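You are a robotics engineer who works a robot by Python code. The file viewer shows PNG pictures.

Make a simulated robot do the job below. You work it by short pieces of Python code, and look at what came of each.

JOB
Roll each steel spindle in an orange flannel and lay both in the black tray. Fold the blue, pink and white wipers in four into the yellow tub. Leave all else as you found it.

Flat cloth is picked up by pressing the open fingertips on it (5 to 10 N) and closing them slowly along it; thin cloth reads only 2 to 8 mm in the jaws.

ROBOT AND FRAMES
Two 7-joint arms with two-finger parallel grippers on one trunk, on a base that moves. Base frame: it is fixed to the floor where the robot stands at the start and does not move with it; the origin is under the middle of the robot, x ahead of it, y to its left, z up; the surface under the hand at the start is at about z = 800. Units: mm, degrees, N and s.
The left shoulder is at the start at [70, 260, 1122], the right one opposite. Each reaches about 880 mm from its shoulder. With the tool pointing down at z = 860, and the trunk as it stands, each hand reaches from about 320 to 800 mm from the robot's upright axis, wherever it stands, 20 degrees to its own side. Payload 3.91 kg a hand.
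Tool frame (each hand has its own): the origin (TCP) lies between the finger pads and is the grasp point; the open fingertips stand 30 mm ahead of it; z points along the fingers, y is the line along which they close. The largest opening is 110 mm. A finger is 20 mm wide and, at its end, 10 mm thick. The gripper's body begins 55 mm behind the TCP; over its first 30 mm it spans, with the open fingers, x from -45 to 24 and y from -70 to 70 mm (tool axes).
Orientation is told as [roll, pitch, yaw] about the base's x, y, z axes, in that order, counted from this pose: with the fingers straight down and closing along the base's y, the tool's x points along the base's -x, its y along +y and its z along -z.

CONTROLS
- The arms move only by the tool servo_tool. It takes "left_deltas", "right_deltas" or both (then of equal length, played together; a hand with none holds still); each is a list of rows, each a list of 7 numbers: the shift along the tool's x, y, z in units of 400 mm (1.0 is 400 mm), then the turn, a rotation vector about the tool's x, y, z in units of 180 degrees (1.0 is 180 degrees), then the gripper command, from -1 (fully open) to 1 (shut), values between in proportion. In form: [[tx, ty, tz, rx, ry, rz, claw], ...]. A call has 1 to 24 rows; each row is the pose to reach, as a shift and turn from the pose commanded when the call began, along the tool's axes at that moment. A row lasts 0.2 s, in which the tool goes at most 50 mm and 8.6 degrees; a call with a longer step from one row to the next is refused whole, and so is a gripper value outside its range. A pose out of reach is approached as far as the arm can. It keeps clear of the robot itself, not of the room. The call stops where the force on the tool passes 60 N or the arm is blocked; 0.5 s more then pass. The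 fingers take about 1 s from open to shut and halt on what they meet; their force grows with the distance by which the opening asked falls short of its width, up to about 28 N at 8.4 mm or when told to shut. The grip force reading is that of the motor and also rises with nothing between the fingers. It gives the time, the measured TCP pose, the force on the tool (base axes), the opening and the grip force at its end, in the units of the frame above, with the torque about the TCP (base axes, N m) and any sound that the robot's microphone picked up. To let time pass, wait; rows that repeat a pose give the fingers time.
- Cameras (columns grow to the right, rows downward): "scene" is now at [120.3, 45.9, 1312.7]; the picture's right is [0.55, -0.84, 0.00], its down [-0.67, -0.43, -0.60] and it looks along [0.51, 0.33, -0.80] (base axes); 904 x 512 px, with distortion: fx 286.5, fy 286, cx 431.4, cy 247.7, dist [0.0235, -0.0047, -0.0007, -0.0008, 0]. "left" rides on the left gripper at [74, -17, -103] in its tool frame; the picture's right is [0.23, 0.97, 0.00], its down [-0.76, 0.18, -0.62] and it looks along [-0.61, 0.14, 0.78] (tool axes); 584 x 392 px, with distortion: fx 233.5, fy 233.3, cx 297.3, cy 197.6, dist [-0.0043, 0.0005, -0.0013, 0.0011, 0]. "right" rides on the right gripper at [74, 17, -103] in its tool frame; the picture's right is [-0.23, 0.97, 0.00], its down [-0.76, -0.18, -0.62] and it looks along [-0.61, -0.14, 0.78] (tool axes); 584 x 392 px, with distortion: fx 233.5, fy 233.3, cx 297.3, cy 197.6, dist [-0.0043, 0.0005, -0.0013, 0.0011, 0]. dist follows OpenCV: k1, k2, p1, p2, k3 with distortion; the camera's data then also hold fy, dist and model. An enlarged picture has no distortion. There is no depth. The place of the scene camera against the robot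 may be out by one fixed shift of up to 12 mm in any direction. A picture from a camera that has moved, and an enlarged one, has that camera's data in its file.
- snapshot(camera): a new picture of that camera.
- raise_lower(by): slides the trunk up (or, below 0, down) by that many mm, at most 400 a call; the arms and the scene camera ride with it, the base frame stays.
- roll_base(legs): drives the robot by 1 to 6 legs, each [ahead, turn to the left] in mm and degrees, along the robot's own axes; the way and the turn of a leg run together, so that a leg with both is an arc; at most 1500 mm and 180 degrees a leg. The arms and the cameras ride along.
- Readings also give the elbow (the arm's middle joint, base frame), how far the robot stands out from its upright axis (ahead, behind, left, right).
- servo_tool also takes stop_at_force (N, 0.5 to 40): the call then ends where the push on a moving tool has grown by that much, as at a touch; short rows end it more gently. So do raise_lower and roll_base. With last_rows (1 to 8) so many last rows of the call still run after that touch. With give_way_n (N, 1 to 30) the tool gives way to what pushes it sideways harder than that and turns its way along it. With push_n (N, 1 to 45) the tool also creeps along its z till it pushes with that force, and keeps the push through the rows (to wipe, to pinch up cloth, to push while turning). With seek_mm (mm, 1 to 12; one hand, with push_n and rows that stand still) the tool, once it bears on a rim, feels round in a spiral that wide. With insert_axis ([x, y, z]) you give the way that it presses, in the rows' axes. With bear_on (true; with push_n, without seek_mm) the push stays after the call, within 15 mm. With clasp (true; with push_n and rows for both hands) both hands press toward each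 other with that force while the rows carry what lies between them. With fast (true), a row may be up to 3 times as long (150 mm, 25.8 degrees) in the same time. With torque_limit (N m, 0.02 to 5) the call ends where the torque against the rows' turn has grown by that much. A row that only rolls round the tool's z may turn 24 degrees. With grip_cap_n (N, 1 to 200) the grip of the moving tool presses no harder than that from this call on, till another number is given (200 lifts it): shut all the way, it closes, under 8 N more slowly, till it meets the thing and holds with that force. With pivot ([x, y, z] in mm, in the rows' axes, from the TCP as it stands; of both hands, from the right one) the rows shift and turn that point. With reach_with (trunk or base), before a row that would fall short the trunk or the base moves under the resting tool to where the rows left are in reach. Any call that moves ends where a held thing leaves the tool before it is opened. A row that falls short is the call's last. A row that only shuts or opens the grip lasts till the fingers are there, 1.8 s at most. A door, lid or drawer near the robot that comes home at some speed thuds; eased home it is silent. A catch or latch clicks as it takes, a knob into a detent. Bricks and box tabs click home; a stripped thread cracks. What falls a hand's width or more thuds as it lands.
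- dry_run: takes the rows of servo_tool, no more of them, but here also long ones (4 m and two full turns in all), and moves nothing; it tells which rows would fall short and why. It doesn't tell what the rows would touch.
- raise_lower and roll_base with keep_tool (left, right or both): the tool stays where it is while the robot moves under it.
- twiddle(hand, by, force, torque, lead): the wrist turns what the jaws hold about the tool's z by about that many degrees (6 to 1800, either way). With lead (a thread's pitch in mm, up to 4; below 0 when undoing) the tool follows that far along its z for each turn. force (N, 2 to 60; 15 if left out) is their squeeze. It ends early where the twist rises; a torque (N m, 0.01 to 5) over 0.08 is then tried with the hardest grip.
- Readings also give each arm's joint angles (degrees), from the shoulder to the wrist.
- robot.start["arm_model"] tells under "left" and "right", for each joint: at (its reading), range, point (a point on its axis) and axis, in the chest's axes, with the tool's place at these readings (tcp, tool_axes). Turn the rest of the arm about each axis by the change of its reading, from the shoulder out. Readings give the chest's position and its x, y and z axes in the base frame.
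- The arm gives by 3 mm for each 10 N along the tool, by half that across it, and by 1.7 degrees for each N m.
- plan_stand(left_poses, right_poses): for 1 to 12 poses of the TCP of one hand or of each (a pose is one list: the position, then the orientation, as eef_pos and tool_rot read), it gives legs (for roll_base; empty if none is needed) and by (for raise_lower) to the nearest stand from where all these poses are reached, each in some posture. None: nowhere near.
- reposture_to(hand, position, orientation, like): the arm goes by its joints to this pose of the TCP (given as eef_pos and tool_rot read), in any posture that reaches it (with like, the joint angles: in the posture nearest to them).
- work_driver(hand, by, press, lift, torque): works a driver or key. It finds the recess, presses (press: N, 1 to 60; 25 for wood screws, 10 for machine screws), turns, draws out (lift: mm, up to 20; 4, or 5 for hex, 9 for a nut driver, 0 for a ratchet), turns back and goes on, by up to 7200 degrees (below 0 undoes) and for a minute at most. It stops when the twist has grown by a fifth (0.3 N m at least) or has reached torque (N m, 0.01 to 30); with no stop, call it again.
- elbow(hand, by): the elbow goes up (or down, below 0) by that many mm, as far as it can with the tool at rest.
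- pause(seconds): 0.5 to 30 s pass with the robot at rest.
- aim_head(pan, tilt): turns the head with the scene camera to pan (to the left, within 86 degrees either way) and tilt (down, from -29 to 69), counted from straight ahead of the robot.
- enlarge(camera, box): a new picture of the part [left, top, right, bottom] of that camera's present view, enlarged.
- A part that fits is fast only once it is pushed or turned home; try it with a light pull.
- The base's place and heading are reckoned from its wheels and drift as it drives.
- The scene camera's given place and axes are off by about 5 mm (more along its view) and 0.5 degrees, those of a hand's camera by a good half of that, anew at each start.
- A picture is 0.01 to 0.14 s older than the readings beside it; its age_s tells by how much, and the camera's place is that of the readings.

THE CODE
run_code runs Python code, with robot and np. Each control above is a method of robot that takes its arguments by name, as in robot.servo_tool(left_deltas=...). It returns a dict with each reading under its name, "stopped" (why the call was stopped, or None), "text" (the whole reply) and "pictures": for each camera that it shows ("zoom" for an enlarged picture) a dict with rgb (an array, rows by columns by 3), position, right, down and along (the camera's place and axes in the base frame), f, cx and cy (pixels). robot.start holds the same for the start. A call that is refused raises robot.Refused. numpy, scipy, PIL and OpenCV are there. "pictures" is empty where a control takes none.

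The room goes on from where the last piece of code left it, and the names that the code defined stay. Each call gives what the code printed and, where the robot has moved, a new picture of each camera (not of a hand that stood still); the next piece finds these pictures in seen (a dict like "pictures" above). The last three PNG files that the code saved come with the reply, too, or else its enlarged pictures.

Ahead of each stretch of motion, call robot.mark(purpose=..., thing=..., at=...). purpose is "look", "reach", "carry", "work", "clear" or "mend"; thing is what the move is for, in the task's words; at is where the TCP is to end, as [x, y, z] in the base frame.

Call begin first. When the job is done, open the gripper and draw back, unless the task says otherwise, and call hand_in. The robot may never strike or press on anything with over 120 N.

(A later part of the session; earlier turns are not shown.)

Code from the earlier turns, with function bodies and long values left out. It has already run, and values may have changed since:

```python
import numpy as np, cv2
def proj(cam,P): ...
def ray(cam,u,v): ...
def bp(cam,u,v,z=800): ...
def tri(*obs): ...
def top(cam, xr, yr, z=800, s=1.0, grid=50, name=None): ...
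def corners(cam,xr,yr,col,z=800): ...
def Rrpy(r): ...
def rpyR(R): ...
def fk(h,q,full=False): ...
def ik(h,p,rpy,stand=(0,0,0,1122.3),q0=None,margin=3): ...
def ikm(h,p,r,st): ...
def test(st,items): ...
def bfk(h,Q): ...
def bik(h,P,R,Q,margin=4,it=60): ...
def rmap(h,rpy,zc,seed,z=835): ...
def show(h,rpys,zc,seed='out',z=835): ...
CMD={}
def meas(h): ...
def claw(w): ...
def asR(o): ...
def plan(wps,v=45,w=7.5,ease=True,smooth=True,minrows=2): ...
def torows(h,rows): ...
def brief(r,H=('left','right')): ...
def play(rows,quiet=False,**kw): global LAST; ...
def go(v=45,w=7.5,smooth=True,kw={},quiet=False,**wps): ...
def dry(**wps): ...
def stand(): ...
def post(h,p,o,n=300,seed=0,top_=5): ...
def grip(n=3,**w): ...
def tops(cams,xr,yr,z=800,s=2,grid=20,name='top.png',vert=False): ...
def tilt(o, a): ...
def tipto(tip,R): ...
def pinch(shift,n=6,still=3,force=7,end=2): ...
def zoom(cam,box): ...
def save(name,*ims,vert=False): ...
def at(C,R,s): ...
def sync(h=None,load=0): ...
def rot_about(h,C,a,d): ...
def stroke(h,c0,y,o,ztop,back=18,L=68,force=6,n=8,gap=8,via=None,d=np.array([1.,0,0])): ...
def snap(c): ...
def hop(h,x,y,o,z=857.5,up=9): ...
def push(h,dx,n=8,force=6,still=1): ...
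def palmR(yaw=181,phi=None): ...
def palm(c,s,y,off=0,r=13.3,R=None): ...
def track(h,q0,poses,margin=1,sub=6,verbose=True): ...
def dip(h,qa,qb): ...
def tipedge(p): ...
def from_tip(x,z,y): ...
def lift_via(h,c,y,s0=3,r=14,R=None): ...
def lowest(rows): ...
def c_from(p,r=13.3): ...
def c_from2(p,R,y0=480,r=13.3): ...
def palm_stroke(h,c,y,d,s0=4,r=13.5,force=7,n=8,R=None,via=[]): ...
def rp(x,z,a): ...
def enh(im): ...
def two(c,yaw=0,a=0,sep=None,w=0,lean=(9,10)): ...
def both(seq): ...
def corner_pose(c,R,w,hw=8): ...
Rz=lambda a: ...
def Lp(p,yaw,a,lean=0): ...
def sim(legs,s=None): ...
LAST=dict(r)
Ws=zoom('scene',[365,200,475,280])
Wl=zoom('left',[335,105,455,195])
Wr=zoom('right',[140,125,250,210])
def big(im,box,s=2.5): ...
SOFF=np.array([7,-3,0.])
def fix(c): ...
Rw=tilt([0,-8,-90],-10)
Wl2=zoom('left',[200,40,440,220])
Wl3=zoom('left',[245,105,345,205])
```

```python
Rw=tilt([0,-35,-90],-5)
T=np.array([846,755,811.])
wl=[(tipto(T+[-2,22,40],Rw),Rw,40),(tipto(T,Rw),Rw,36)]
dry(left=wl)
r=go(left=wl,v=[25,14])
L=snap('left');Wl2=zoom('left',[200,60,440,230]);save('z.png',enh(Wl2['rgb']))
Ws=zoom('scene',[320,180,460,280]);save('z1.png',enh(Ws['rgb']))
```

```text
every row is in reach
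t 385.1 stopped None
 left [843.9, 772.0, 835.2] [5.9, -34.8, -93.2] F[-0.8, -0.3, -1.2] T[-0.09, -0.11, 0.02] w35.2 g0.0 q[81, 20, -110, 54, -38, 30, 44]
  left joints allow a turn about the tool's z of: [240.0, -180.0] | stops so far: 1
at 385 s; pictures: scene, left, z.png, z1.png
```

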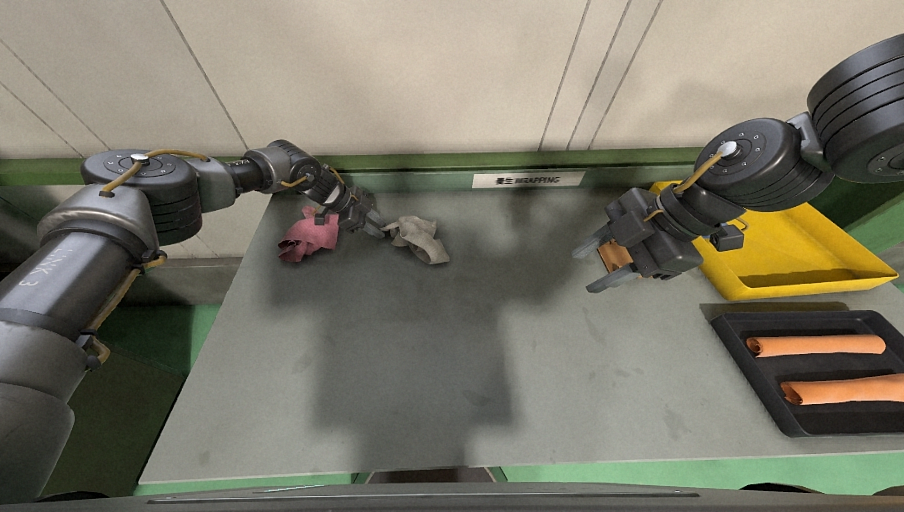

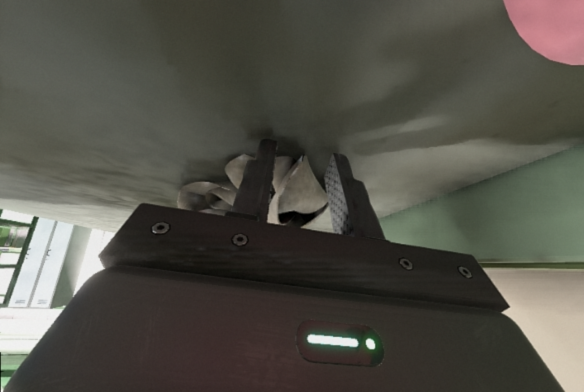

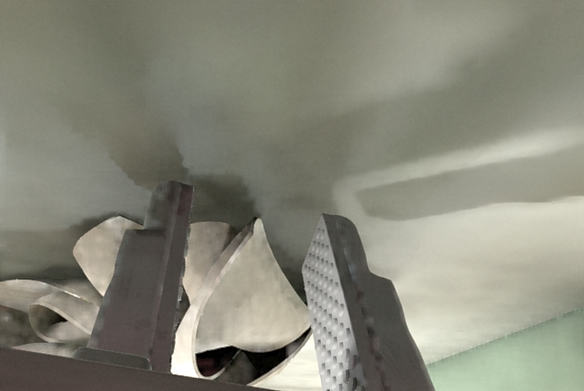

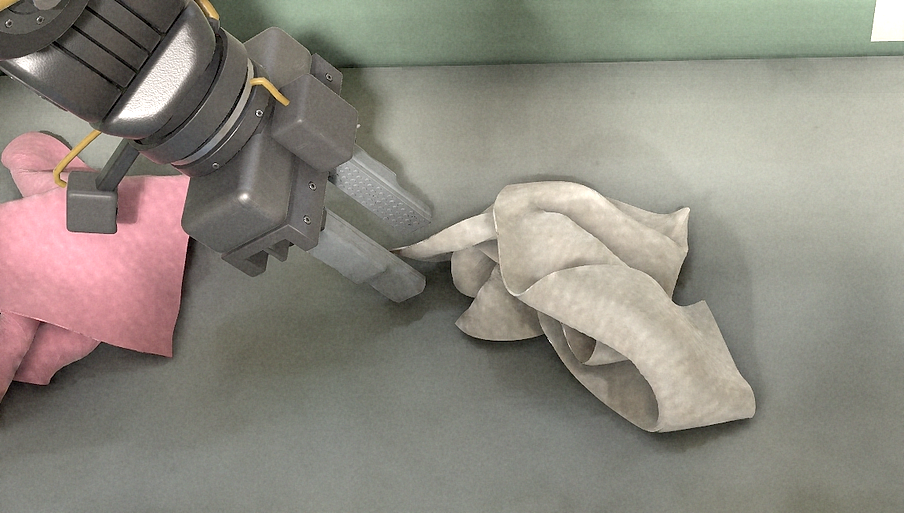

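```python
T=np.array([846,749,810.])
r=go(left=[(tipto(T,Rw),Rw,34)],v=8,quiet=True)
r=grip(n=7,left=0);r=play({'left':[(CMD['left'][0],CMD['left'][1],0)]*2})
print(r['left_gripper_width'],r['left_grip_force'])
if r['left_gripper_width']>0.4:
    robot.mark(purpose='work',thing='white wiper, shake out',at=[640,740,1280])
    R1=tilt([0,-20,-90],-4);R2=tilt([0,-2,-90],0)
    r=go(left=[(tipto([840,750,860],Rw),Rw,0),(tipto([780,735,970],R1),R1,0),(tipto([660,735,1050],R2),R2,0)],v=[18,35,40])
    r=robot.raise_lower(by=200);LAST=dict(r);sync();brief(r);print(r['chest position'])
```

```text
t 388.4 stopped None
 left [844.2, 766.1, 834.0] [5.8, -34.8, -93.1] F[-0.5, -0.3, -1.1] T[-0.08, -0.06, -0.01] w1.9 g28.0 q[81, 19, -110, 53, -38, 30, 44]
  left joints allow a turn about the tool's z of: [240.0, -180.0] | stops so far: 1
t 388.9 stopped None
 left [844.2, 766.0, 834.1] [5.8, -34.8, -93.1] F[-0.6, -0.4, -1.0] T[-0.06, -0.07, 0.0] w1.9 g28.2 q[81, 19, -110, 53, -38, 30, 44]
  left joints allow a turn about the tool's z of: [240.0, -180.0] | stops so far: 1
1.9 28.2
t 391.8 stopped None
 left [659.7, 735.9, 1079.7] [0.0, -1.9, -90.0] F[0.2, 0.1, -0.1] T[-0.02, 0.02, -0.02] w1.9 g28.0 q[120, 16, -109, 108, -69, 24, 91]
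  left joints allow a turn about the tool's z of: [270.0, -80.0] | stops so far: 1
t 394.9 stopped None
 left [660.2, 736.2, 1279.3] [0.0, -2.0, -90.0] F[0.1, 0.3, -0.2] T[-0.05, -0.02, -0.02] w1.9 g28.1 q[120, 16, -109, 108, -69, 24, 91]
 right [559.3, 371.2, 1256.0] [-5.3, -21.9, 97.1] F[0.2, -0.2, 0.1] T[0.02, 0.03, 0.01] w50.4 g0.1 q[116, 60, -104, 138, -63, 16, 78]
  stops so far: 1
[173.7, 626.9, 1418.7]
at 395 s; pictures: scene, right, left
```

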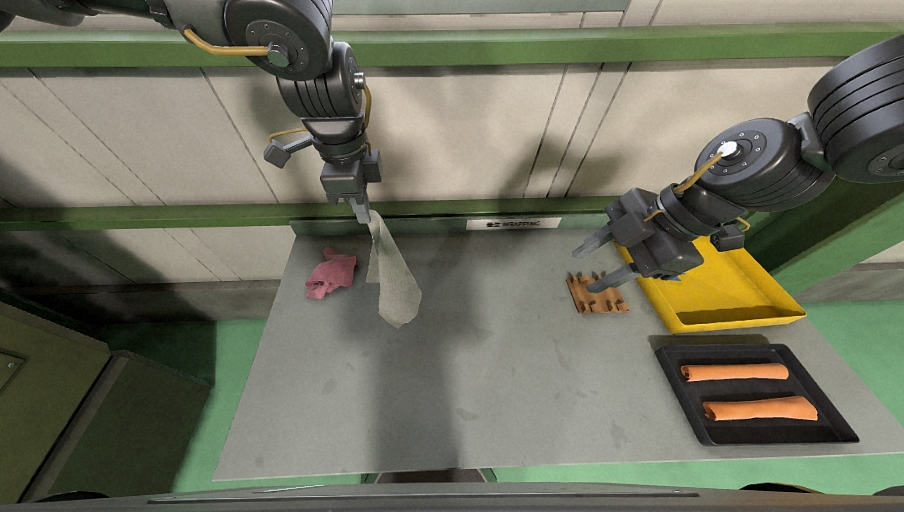

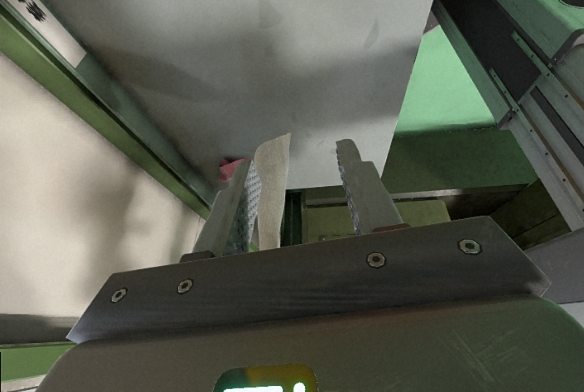

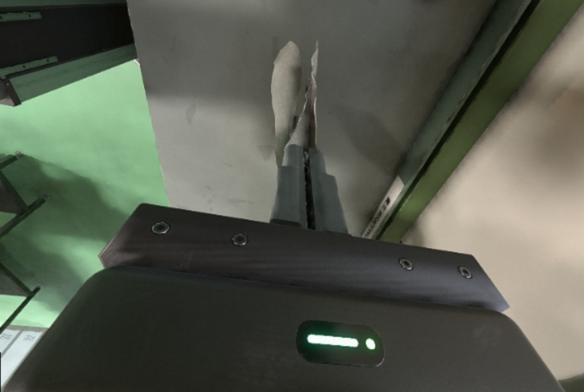

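```python
r=robot.pause(seconds=1.5);LAST=dict(r)
Ws=zoom('scene',[300,195,500,345]);Wl=zoom('left',[210,20,390,180]);Wr=zoom('right',[180,115,360,265])
save('z1.png',big(Ws,[250,0,650,512],2));save('z.png',big(Wl,[150,0,450,391],2.2),big(Wr,[150,0,450,391],2.2))
```

```text
at 401 s; pictures: scene, z1.png, z.png
```

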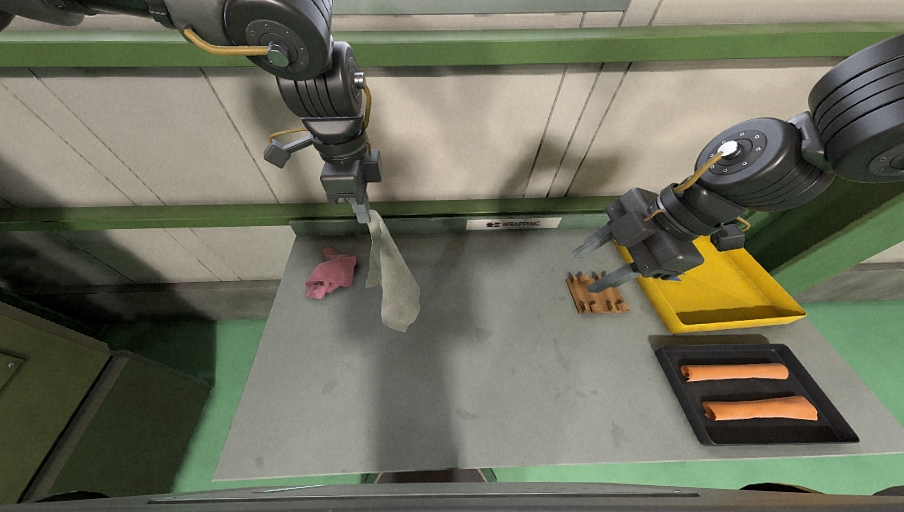

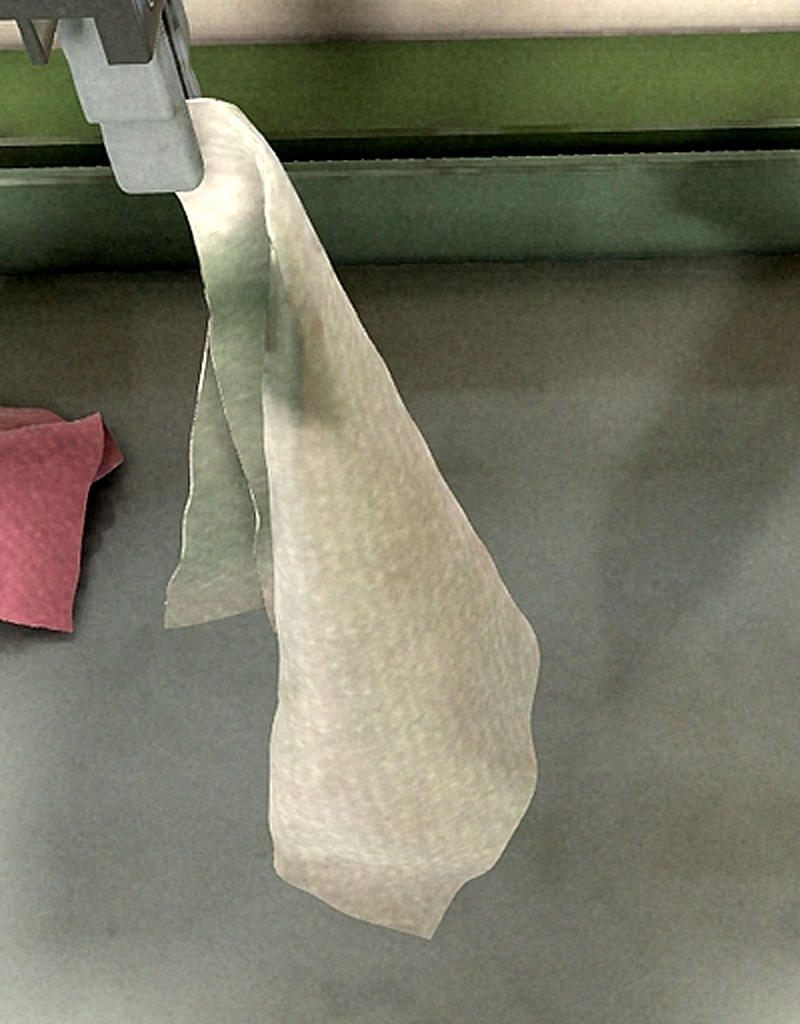

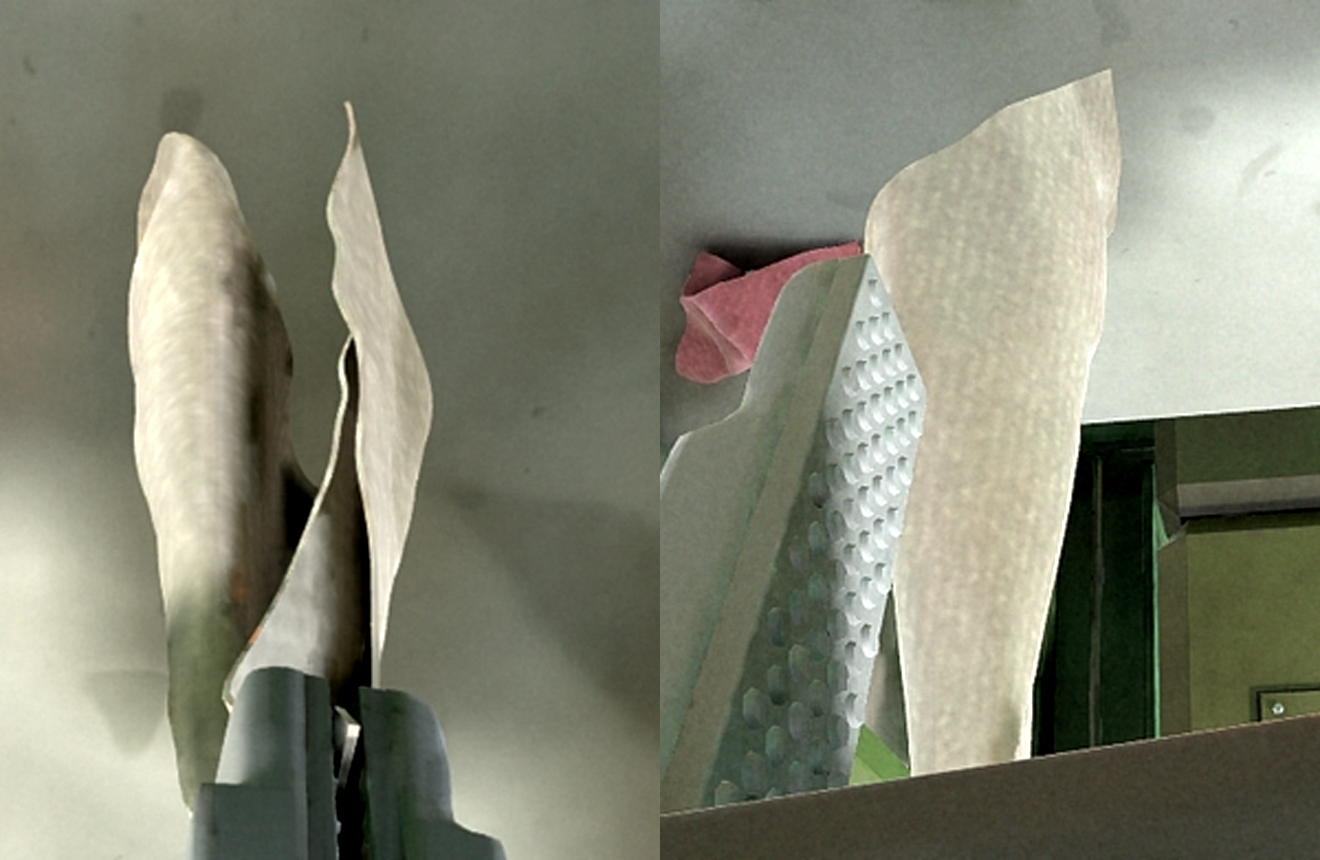

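```python
P,e=tri((fix(Ws),332.5,314),(Wl,308,45.5));print(P,e)
Bt,e=tri((fix(Ws),465,469),(Wr,354,32));print('bottom',Bt,e)
pl,Rl=meas('left');G=pl+30*Rl[:,2];print(G,P-G,np.linalg.norm(P-G))
wl=[(tipto([660,735,1250],asR([0,0,y])),[0,0,y],0) for y in (-135,-180,-225,-265)]
dry(left=wl)
track('left',LAST['left_joint angles'],[(p,o) for p,o,w in wl])
for l in (60,75,90):
    Rg=asR([0,-l,90]);print('lean',l)
    track('right',LAST['right_joint angles'],[(tipto([620,520,1060],asR([0,-50,90])),[0,-50,90]),(tipto([650,640,990],Rg),Rg),(tipto([650,740,990],Rg),Rg)])
```

```text
[ 659.3  778.1 1021.5] [0.8, 0.8]
bottom [608.2 695.9 872.8] [0.8, 0.8]
[ 660.1  735.  1249.7] [  -0.8   43.2 -228.2] 232.22537172972355
every row is in reach
[ 660.  735. 1280.] err 0.0 [ 123.   14. -114.  107.  -66.   26.   47.] elbow [ 565.  950. 1610.]
[ 660.  735. 1280.] err 0.0 [ 125.   13. -118.  107.  -62.   27.    3.] elbow [ 558.  944. 1623.]
[ 660.  735. 1280.] err 0.0 [ 128.   11. -122.  108.  -57.   28.  -41.] elbow [ 551.  937. 1636.]
[ 660.  735. 1280.] err 0.0 [ 130.   10. -126.  108.  -52.   29.  -80.] elbow [ 543.  929. 1648.]
lean 60
[ 620.  497. 1079.] err 0.0 [  77.   48. -108.  113.  -24.    8.   58.] elbow [ 510.  106. 1348.]
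[ 650.  614. 1005.] err 0.0 [  64.   30. -105.   92.  -12.   12.   54.] elbow [ 547.  204. 1259.]
[ 650.  714. 1005.] err 0.0 [  63.   17. -104.   86.  -13.    6.   57.] elbow [ 569.  285. 1242.]
lean 75
[ 620.  497. 1079.] err 0.0 [  77.   48. -108.  113.  -24.    8.   58.] elbow [ 510.  106. 1348.]
[650. 611. 998.] err 0.0 [  55.   30. -102.   84.   -1.   27.   49.] elbow [ 520.  201. 1218.]
[650. 711. 998.] err 0.0 [  54.   18. -101.   79.   -1.   20.   51.] elbow [ 539.  278. 1198.]
lean 90
[ 620.  497. 1079.] err 0.0 [  77.   48. -108.  113.  -24.    8.   58.] elbow [ 510.  106. 1348.]
[650. 610. 990.] err 0.0 [ 46.  27. -97.  72.   9.  44.  49.] elbow [ 494.  222. 1172.]
[650. 710. 990.] err 0.0 [ 46.  15. -97.  66.   8.  38.  49.] elbow [ 508.  298. 1156.]
at 401 s; pictures: scene
```

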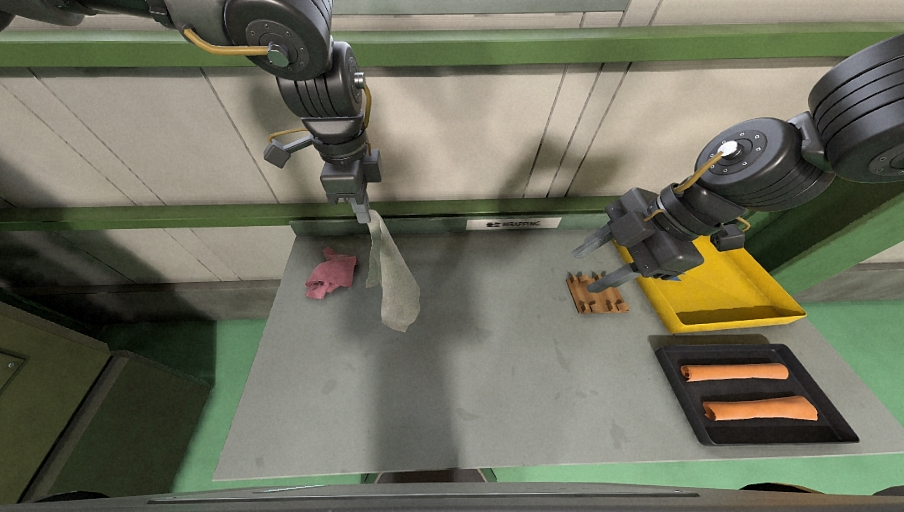

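```python
Rg=asR([0,-85,100])
Pn=G+Rz(-170)@(P-G);print(Pn)
robot.mark(purpose='reach',thing='white wiper, second corner',at=list(Pn))
wl=[(tipto([660,735,1250],asR([0,0,y])),[0,0,y],0) for y in (-175,-260)]
wr=[(tipto([640,500,1090],asR([0,-55,97])),[0,-55,97],60),(tipto(Pn+[0,0,22]-Rg[:,2]*70,Rg),Rg,64)]
dry(left=wl,right=wr)
r=go(left=wl,right=wr,v=40,w=8)
r=robot.pause(seconds=1.5);LAST=dict(r)
Ws=zoom('scene',[300,195,500,345]);Wl=zoom('left',[210,20,390,180]);Wr=snap('right')
save('z1.png',big(Ws,[150,0,750,512],2))
```

```text
[ 668.3  692.5 1021.5]
every row is in reach
t 405.8 stopped None
 left [659.6, 734.4, 1280.3] [-0.1, 0.0, 100.0] F[0.2, 0.1, -0.2] T[-0.04, 0.02, 0.04] w1.9 g28.3 q[129, 11, -124, 109, -53, 29, -75]
 right [686.0, 594.4, 1052.9] [-1.3, -85.0, 101.3] F[0.1, -0.6, 0.3] T[-0.04, 0.0, 0.01] w62.4 g0.1 q[58, 28, -95, 73, -8, 51, 48]
  left joints allow a turn about the tool's z of: [100.0, -250.0] | right joints allow a turn about the tool's z of: [170.0, -260.0] | stops so far: 1
at 407 s; pictures: scene, right, left, z1.png
```

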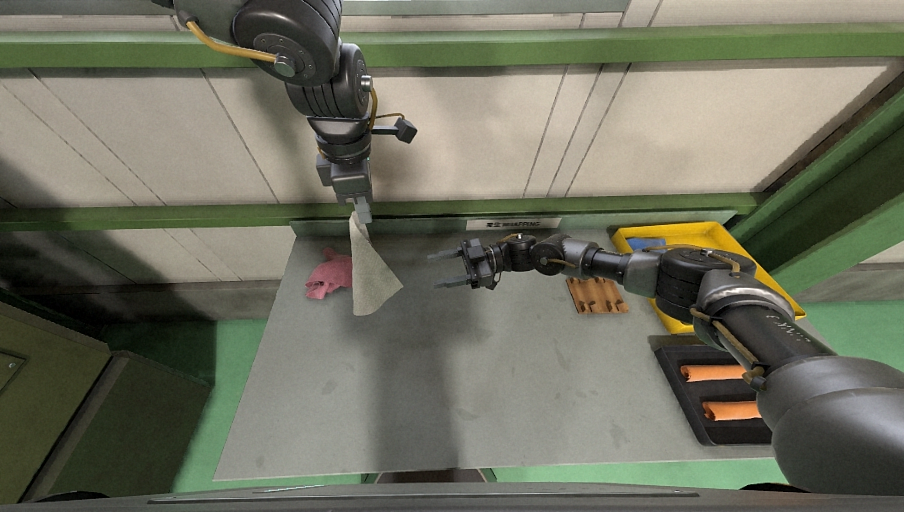

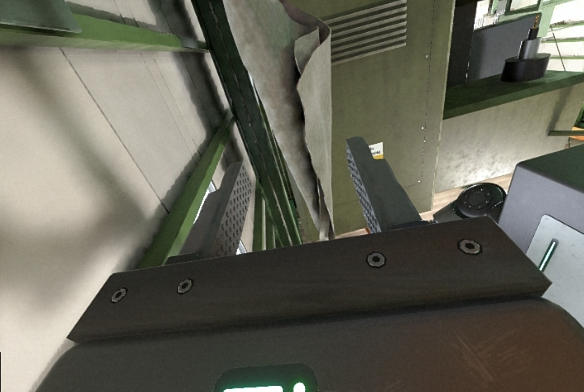

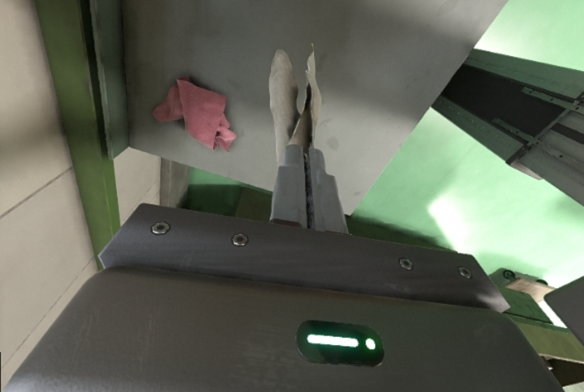

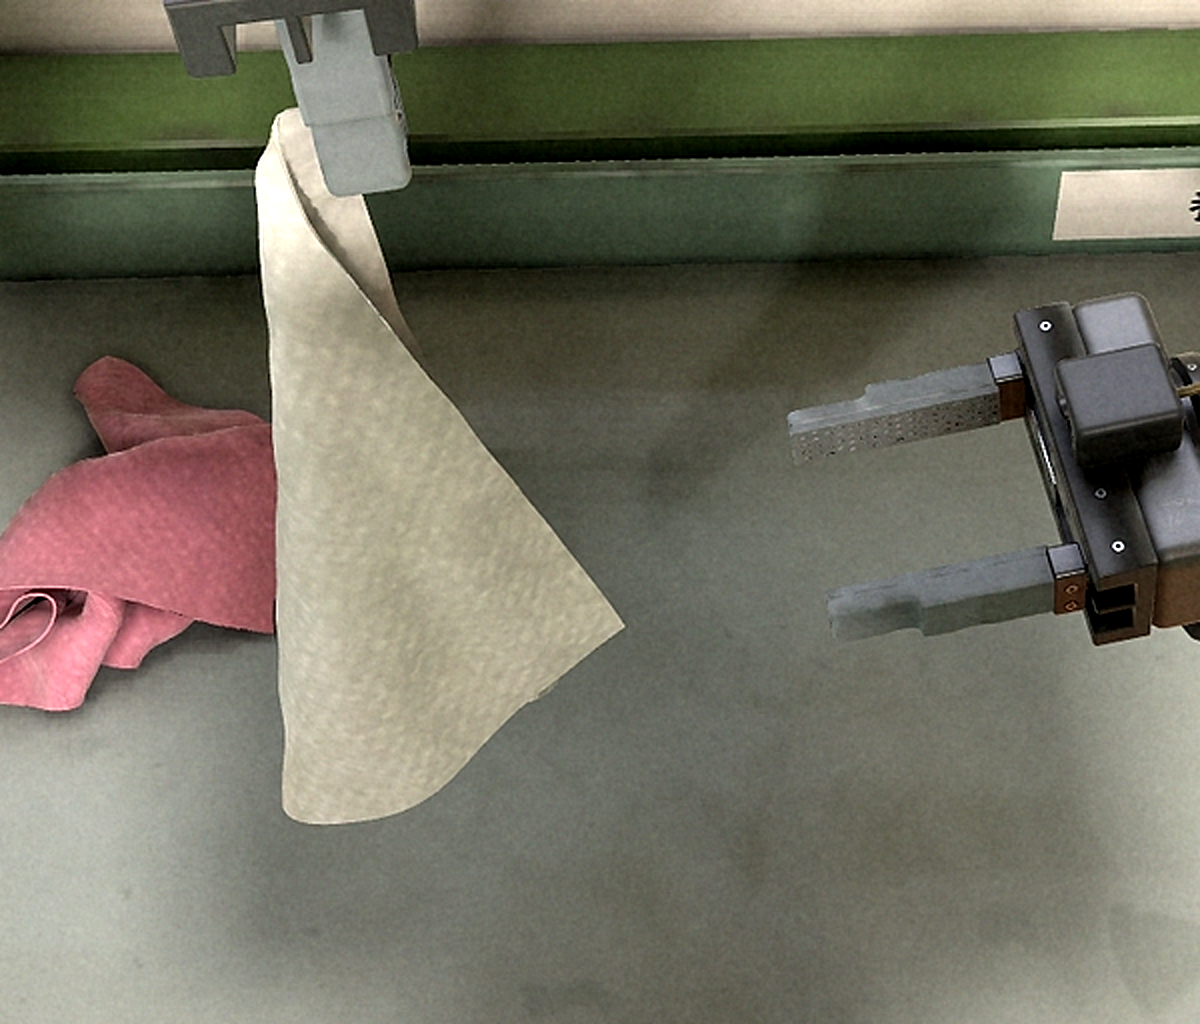

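```python
Wr=zoom('right',[220,0,400,130]);save('z.png',big(Wr,[0,0,584,391],2));save('z1.png',big(Wl,[150,0,450,391],2.2))
print(Wr['rgb'].shape)
```

```text
(391, 584, 3)
at 407 s; pictures: z.png, z1.png
```

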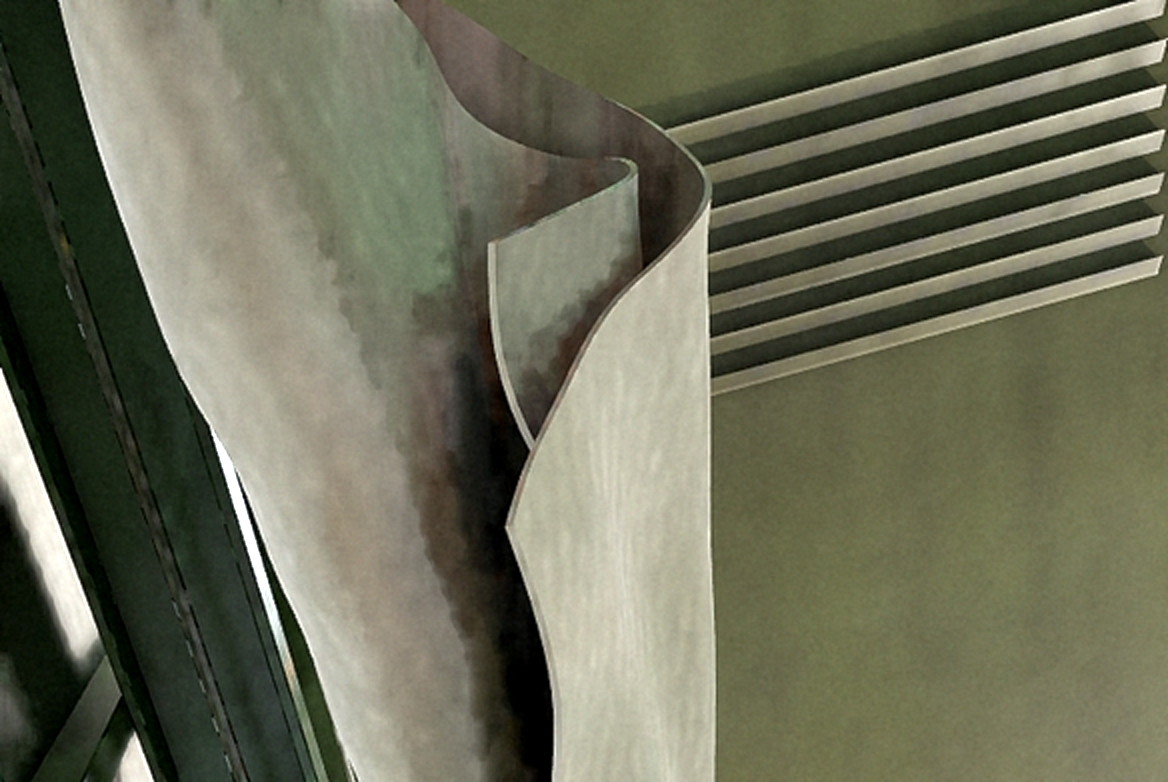

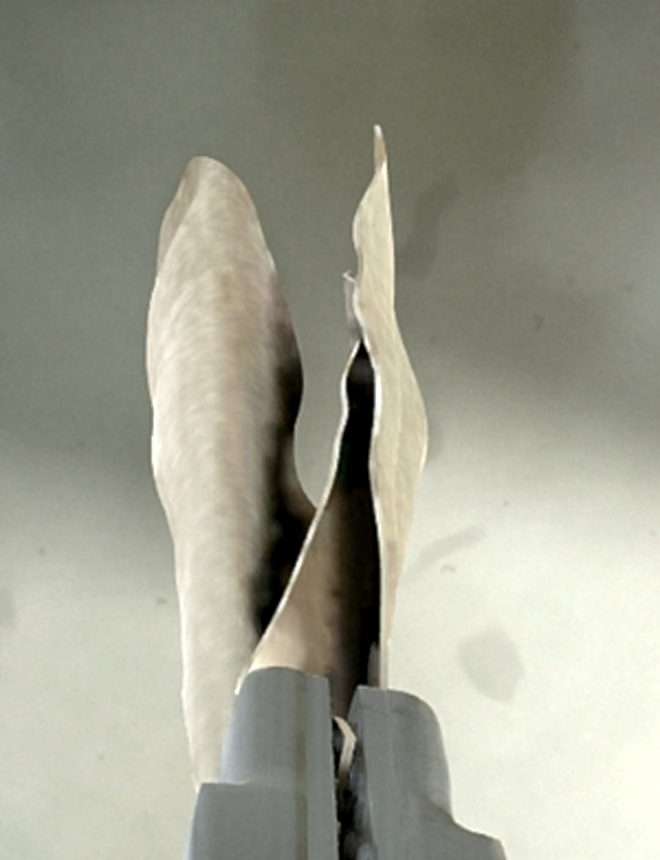

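```python
P,e=tri((Wr,254,263),(Wl,150+378/2.2,126/2.2));print('P',P,e)
print(tri((Wr,254,263),(Wl,150+378/2.2,126/2.2),(fix(Ws),462.5,313.5)))
Q,e=tri((Wr,245,121),(Wl,150+345/2.2,273/2.2));print('Q',Q,e)
fs=fix(Ws)
def onx(cam,u,v,x):
    o,d=ray(cam,u,v);return o+d*(x-o[0])/d[0]
for uv in [(625,627),(580,567),(540,512),(480,435),(560,676),(520,708)]:
    print(uv,onx(fs,150+uv[0]/2,uv[1]/2,P[0]-3))
```

```text
P [ 661.1  688.  1016.6] [2.3, 2.3]
(array([ 661.5,  689. , 1017.2]), [2.0, 2.9, 1.3])
Q [651.4 725.1 984.8] [1.6, 1.6]
(625, 627) [ 658.1  689.2 1024.6]
(580, 567) [ 658.1  701.  1063.3]
(540, 512) [ 658.1  710.5 1095.9]
(480, 435) [ 658.1  723.8 1137.3]
(560, 676) [658.1 715.1 990.2]
(520, 708) [658.1 732.3 966.3]
at 407 s; pictures: none, as the robot has not moved
```

```python
Rg=asR([0,-74,102]);T=np.array([655,712,1028.])
r=go(right=[(tipto(T-Rg[:,2]*45,Rg),Rg,40),(tipto(T,Rg),Rg,34)],v=[25,14])
Wr=zoom('right',[200,60,420,230]);Wl=zoom('left',[210,20,390,180]);save('z.png',enh(Wr['rgb']),enh(Wl['rgb']))
Ws=zoom('scene',[330,230,480,330]);save('z1.png',enh(Ws['rgb']))
```

```text
t 409.3 stopped None
 right [661.3, 684.5, 1037.0] [0.0, -73.9, 102.2] F[0.0, -0.8, 0.0] T[0.04, 0.0, -0.03] w32.9 g0.0 q[62, 19, -101, 76, -12, 34, 50]
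  right joints allow a turn about the tool's z of: [160.0, -250.0] | stops so far: 1
at 409 s; pictures: scene, right, z.png, z1.png
```

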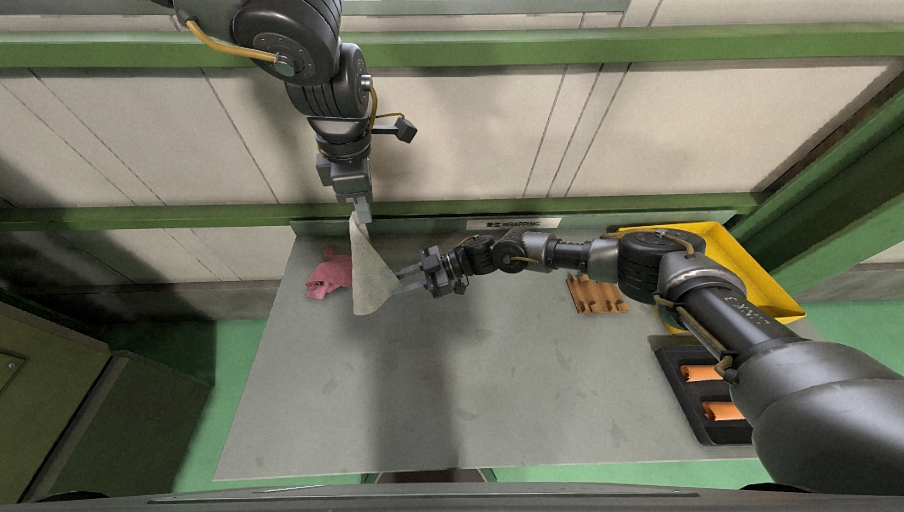

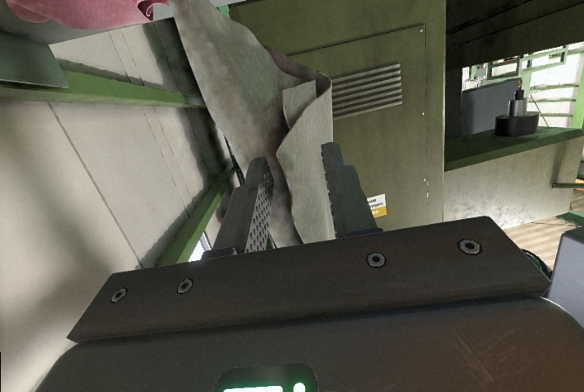

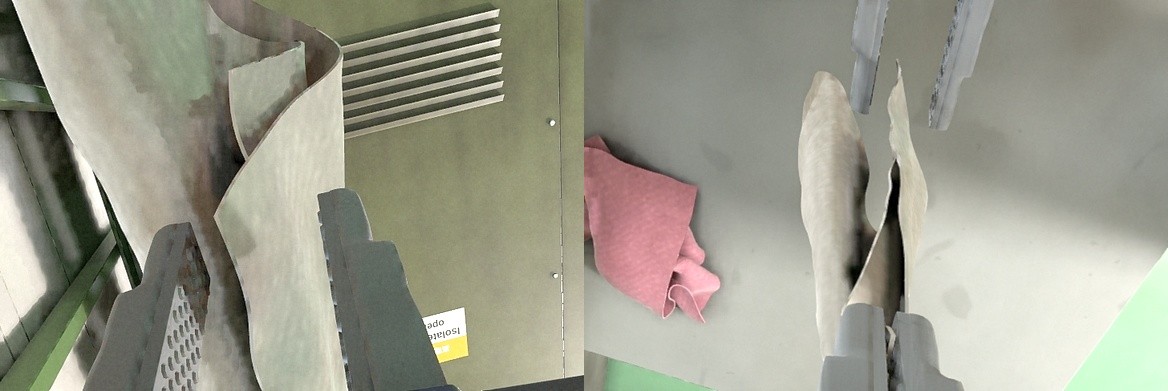

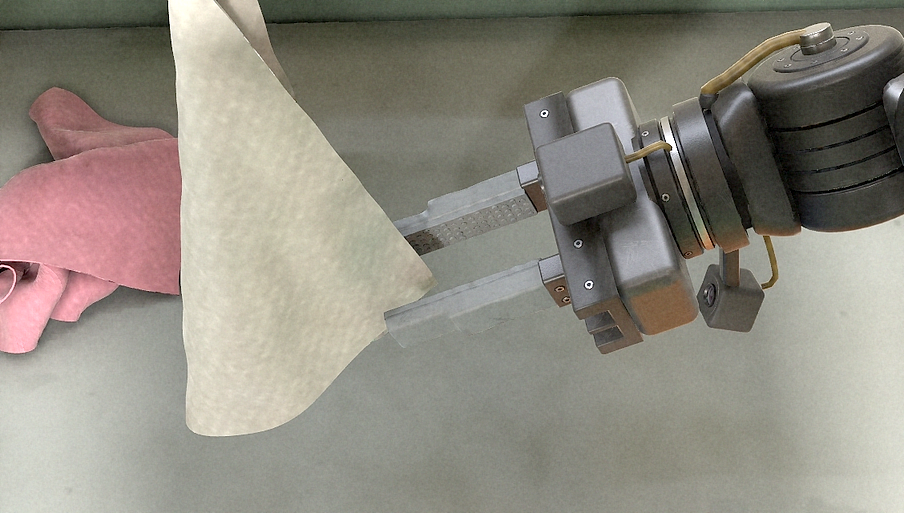

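```python
r=grip(n=7,right=0);r=play({'right':[(CMD['right'][0],CMD['right'][1],0)]*2},quiet=True)
print(r['right_gripper_width'],r['right_grip_force'])
def Tp(p,o,w=0): R=asR(o);return (tipto(p,R),R,w)
wl=[Tp([655,738,1248],[0,0,-215]),Tp([640,742,1235],[0,0,-160]),Tp([620,746,1215],[0,0,-115]),Tp([600,748,1200],[0,0,-90])]
wr=[Tp([645,660,1040],[0,-62,100]),Tp([630,590,1070],[0,-42,96]),Tp([612,532,1135],[0,-18,92]),Tp([600,510,1200],[0,0,90])]
print([round(np.linalg.norm((a[0]+30*a[1][:,2])-(b_[0]+30*b_[1][:,2]))) for a,b_ in zip(wl,wr)])
dry(left=wl,right=wr)
if r['right_gripper_width']>0.4:
    robot.mark(purpose='work',thing='white wiper, spread by two corners',at=[600,510,1230])
    r=go(left=wl,right=wr,v=35,w=8)
    Ws=zoom('scene',[320,200,560,400]);save('z1.png',enh(Ws['rgb']))
```

```text
t 411.9 stopped None
 right [661.5, 684.5, 1037.1] [0.1, -73.9, 102.0] F[0.1, 0.0, 0.1] T[-0.01, 0.0, 0.02] w1.9 g27.5 q[62, 19, -101, 76, -12, 34, 50]
  right joints allow a turn about the tool's z of: [160.0, -250.0] | stops so far: 1
1.9 28.1
[222, 225, 229, 238]
every row is in reach
t 417.7 stopped None
 left [600.3, 747.2, 1230.9] [-0.1, 0.2, -90.2] F[0.1, 0.2, 0.2] T[-0.04, 0.01, -0.05] w1.9 g28.2 q[118, 17, -111, 123, -66, 16, 104]
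 right [599.6, 510.2, 1231.0] [-0.1, 0.1, 90.0] F[0.4, -0.2, -0.1] T[0.02, 0.07, 0.04] w1.9 g27.4 q[116, 17, -108, 122, -69, 15, 104]
  left joints allow a turn about the tool's z of: [280.0, -70.0] | right joints allow a turn about the tool's z of: [60.0, -280.0] | stops so far: 1
at 418 s; pictures: scene, right, left, z1.png
```

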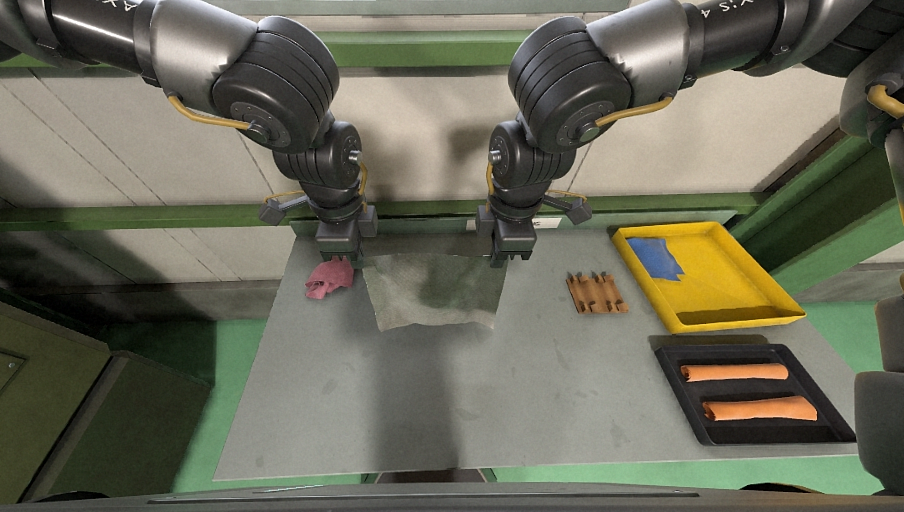

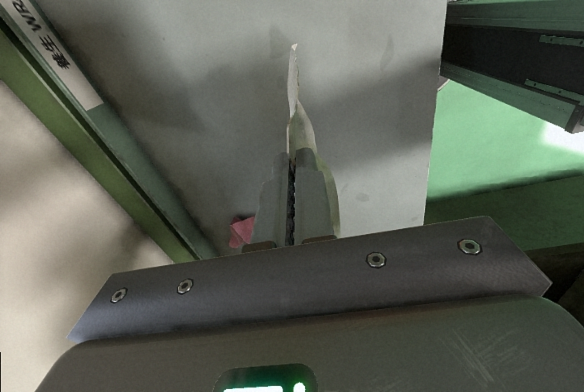

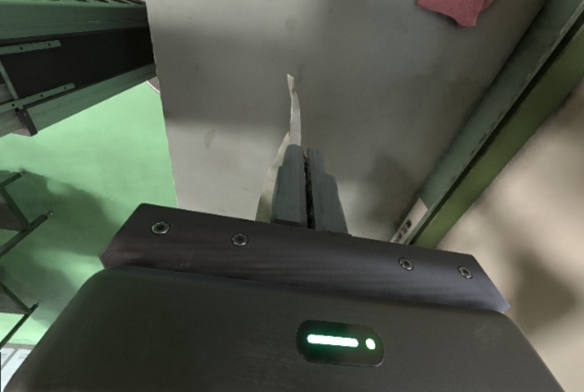

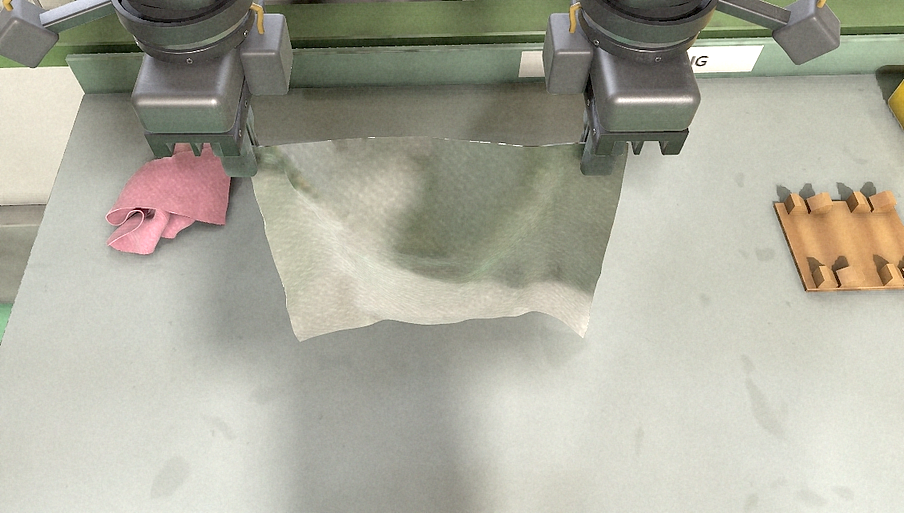

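```python
Ws=fix(zoom('scene',[330,225,540,345]));Wl=zoom('left',[220,50,380,200]);Wr=zoom('right',[220,25,380,200])
save('z1.png',enh(Ws['rgb']));save('z.png',enh(Wl['rgb']),enh(Wr['rgb']))
```

```text
at 420 s; pictures: z1.png, z.png
```

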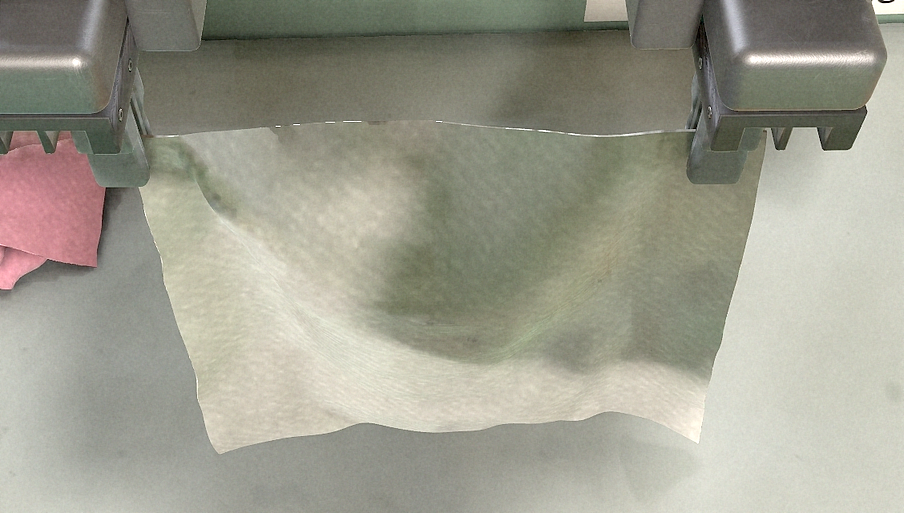

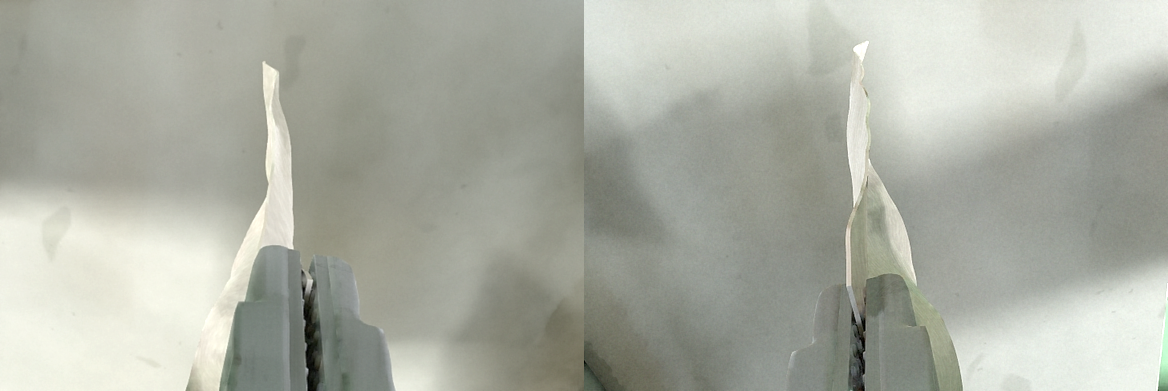

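```python
BL,e=tri((Ws,219,454),(Wl,263,62));print('BL',BL,e)
BR,e=tri((Ws,699,443),(Wr,868-584,41));print('BR',BR,e,np.linalg.norm(BL-BR))
for n,uv in dict(TR=(767,130),TRi=(695,130),TLi=(150,136),TL=(138,187),mid=(420,121),L2=(160,255),R2=(745,240)).items(): print(n,onx(Ws,*uv,600))
pl,Rl=meas('left');pr,R0=meas('right');print(pl+30*Rl[:,2],pr+30*R0[:,2])
S=fix(snap('scene'))
for uv in [(215,480),(300,477),(530,467),(700,461),(880,454)]: print('edge',np.round(bp(S,*uv,800)))
```

```text
BL [586.  747.3 934.6] [0.3, 0.3]
BR [593.6 471.3 930. ] [0.1, 0.1] 276.11418749877987
TR [ 600.  494. 1226.]
TRi [ 600.   522.2 1226. ]
TLi [ 600.   736.  1222.5]
TL [ 600.   747.6 1186.6]
mid [ 600.   629.7 1232.1]
L2 [ 600.   748.2 1131.6]
R2 [ 600.   486.3 1143.8]
[ 600.2  747.3 1200.9] [ 599.7  510.1 1201. ]
edge [ 309. 1093.  800.]
edge [312. 911. 800.]
edge [327. 404. 800.]
edge [340.  22. 800.]
edge [ 354. -391.  800.]
at 420 s; pictures: none, as the robot has not moved
```

```python
def pair(x,y,z,a=0,sep=254,yaw=0,w=0,lean=0): return two([x,y,z],yaw,a,sep=sep,w=w,lean=(lean,lean))
dx=215;dz=215;yc=622;Y=1.9
path=[(292,986,10),(335,955,12),(400,930,15),(480,920,15),(552,915,10),(520,925,-5),(460,915,-20),(410,875,-32),(375,822,-40)]
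seq=[pair(x+dx,yc,z+dz,a,yaw=Y) for x,z,a in path]
dry(**both(seq))
for h in ('left',): track(h,LAST[h+'_joint angles'],[(p,R) for p,R,w in both(seq)[h]])
```

```text
left hand would fall short: row 9 (row 9: joint 2, 3, 5, 7 at its end (1 is at the shoulder); short by 11.0 mm and 1.0 degrees; the last pose is in reach with the trunk moved by -350.0 mm; with reach_with the robot looks for a place from which the rows are in reach)
right hand would fall short: row 9 (row 9: joint 3, 5 at its end (1 is at the shoulder); short by 12.0 mm and 2.0 degrees; another posture of the arm reaches the last pose; with reach_with the robot looks for a place from which the rows are in reach)
[ 508.  749. 1231.] err 0.0 [ 117.   18. -107.  135.  -62.   21.  119.] elbow [ 578.  976. 1577.]
[ 552.  749. 1199.] err 0.0 [ 112.   18. -111.  124.  -63.   21.  107.] elbow [ 590.  975. 1548.]
[ 619.  749. 1174.] err 0.0 [ 109.   15. -117.  106.  -64.   26.   92.] elbow [ 601.  959. 1526.]
[ 699.  749. 1164.] err 0.0 [ 107.    9. -123.   85.  -65.   34.   76.] elbow [ 610.  919. 1516.]
[ 768.  749. 1160.] err 0.0 [ 106.    2. -130.   67.  -63.   38.   67.] elbow [ 614.  880. 1504.]
[ 728.  749. 1170.] err 0.0 [ 110.   12. -122.   96.  -60.   12.   85.] elbow [ 602.  939. 1533.]
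[ 661.  749. 1158.] err 0.0 [ 111.   11. -122.  122.  -62.  -15.  108.] elbow [ 601.  937. 1539.]
[ 605.  748. 1115.] err 0.0 [ 106.   -4. -131.  135.  -73.  -38.  140.] elbow [ 611.  839. 1502.]
[ 567.  748. 1060.] err 14.8 [  96.  -22. -146.  135.  -83.  -49.  171.] elbow [ 589.  729. 1432.]
at 420 s; pictures: scene
```

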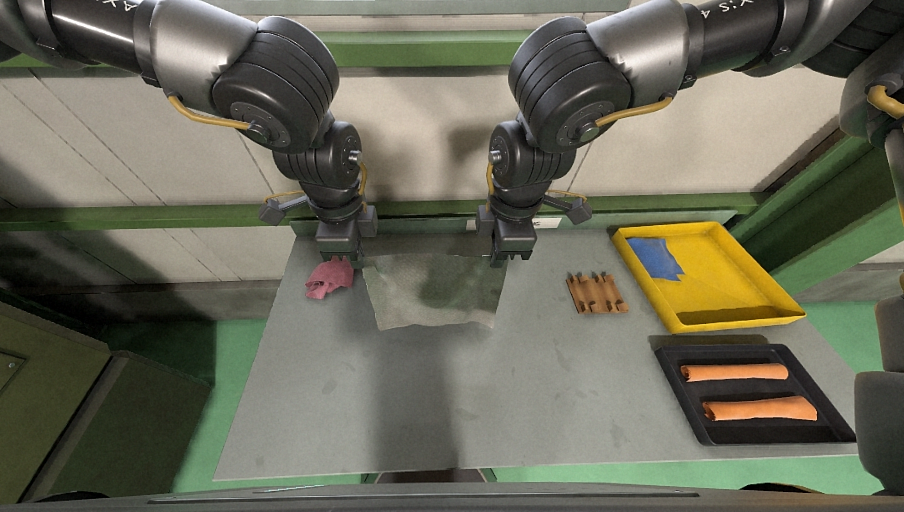

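```python
dx=240
path=[(290,986,10),(335,955,12),(400,930,15),(490,920,12),(580,915,3),(548,925,-8),(488,915,-20),(440,875,-30),(405,822,-35)]
seq=[pair(x+dx,yc,z+dz,a,yaw=Y) for x,z,a in path]
dry(**both(seq))
robot.mark(purpose='work',thing='white wiper, first fold',at=[295,749,1016])
r=go(**both([pair(560,yc+2,1201,5,sep=246,yaw=1),pair(290+dx,yc,1201,10,sep=254,yaw=Y)]),v=20)
Ws=fix(zoom('scene',[320,270,560,420]));save('z1.png',enh(Ws['rgb']))
```

```text
every row is in reach
t 421.2 stopped None
 left [531.3, 749.0, 1231.1] [-10.0, 0.2, -88.1] F[0.7, 0.2, -0.3] T[-0.04, 0.07, -0.02] w1.9 g27.8 q[117, 18, -108, 130, -63, 23, 114]
 right [539.6, 496.1, 1231.2] [9.9, 0.1, 91.9] F[0.2, -0.3, 0.6] T[0.05, -0.01, 0.02] w1.9 g28.4 q[114, 20, -105, 129, -67, 23, 108]
  left joints allow a turn about the tool's z of: [280.0, -50.0] | right joints allow a turn about the tool's z of: [60.0, -280.0] | stops so far: 1
at 421 s; pictures: scene, right, left, z1.png
```

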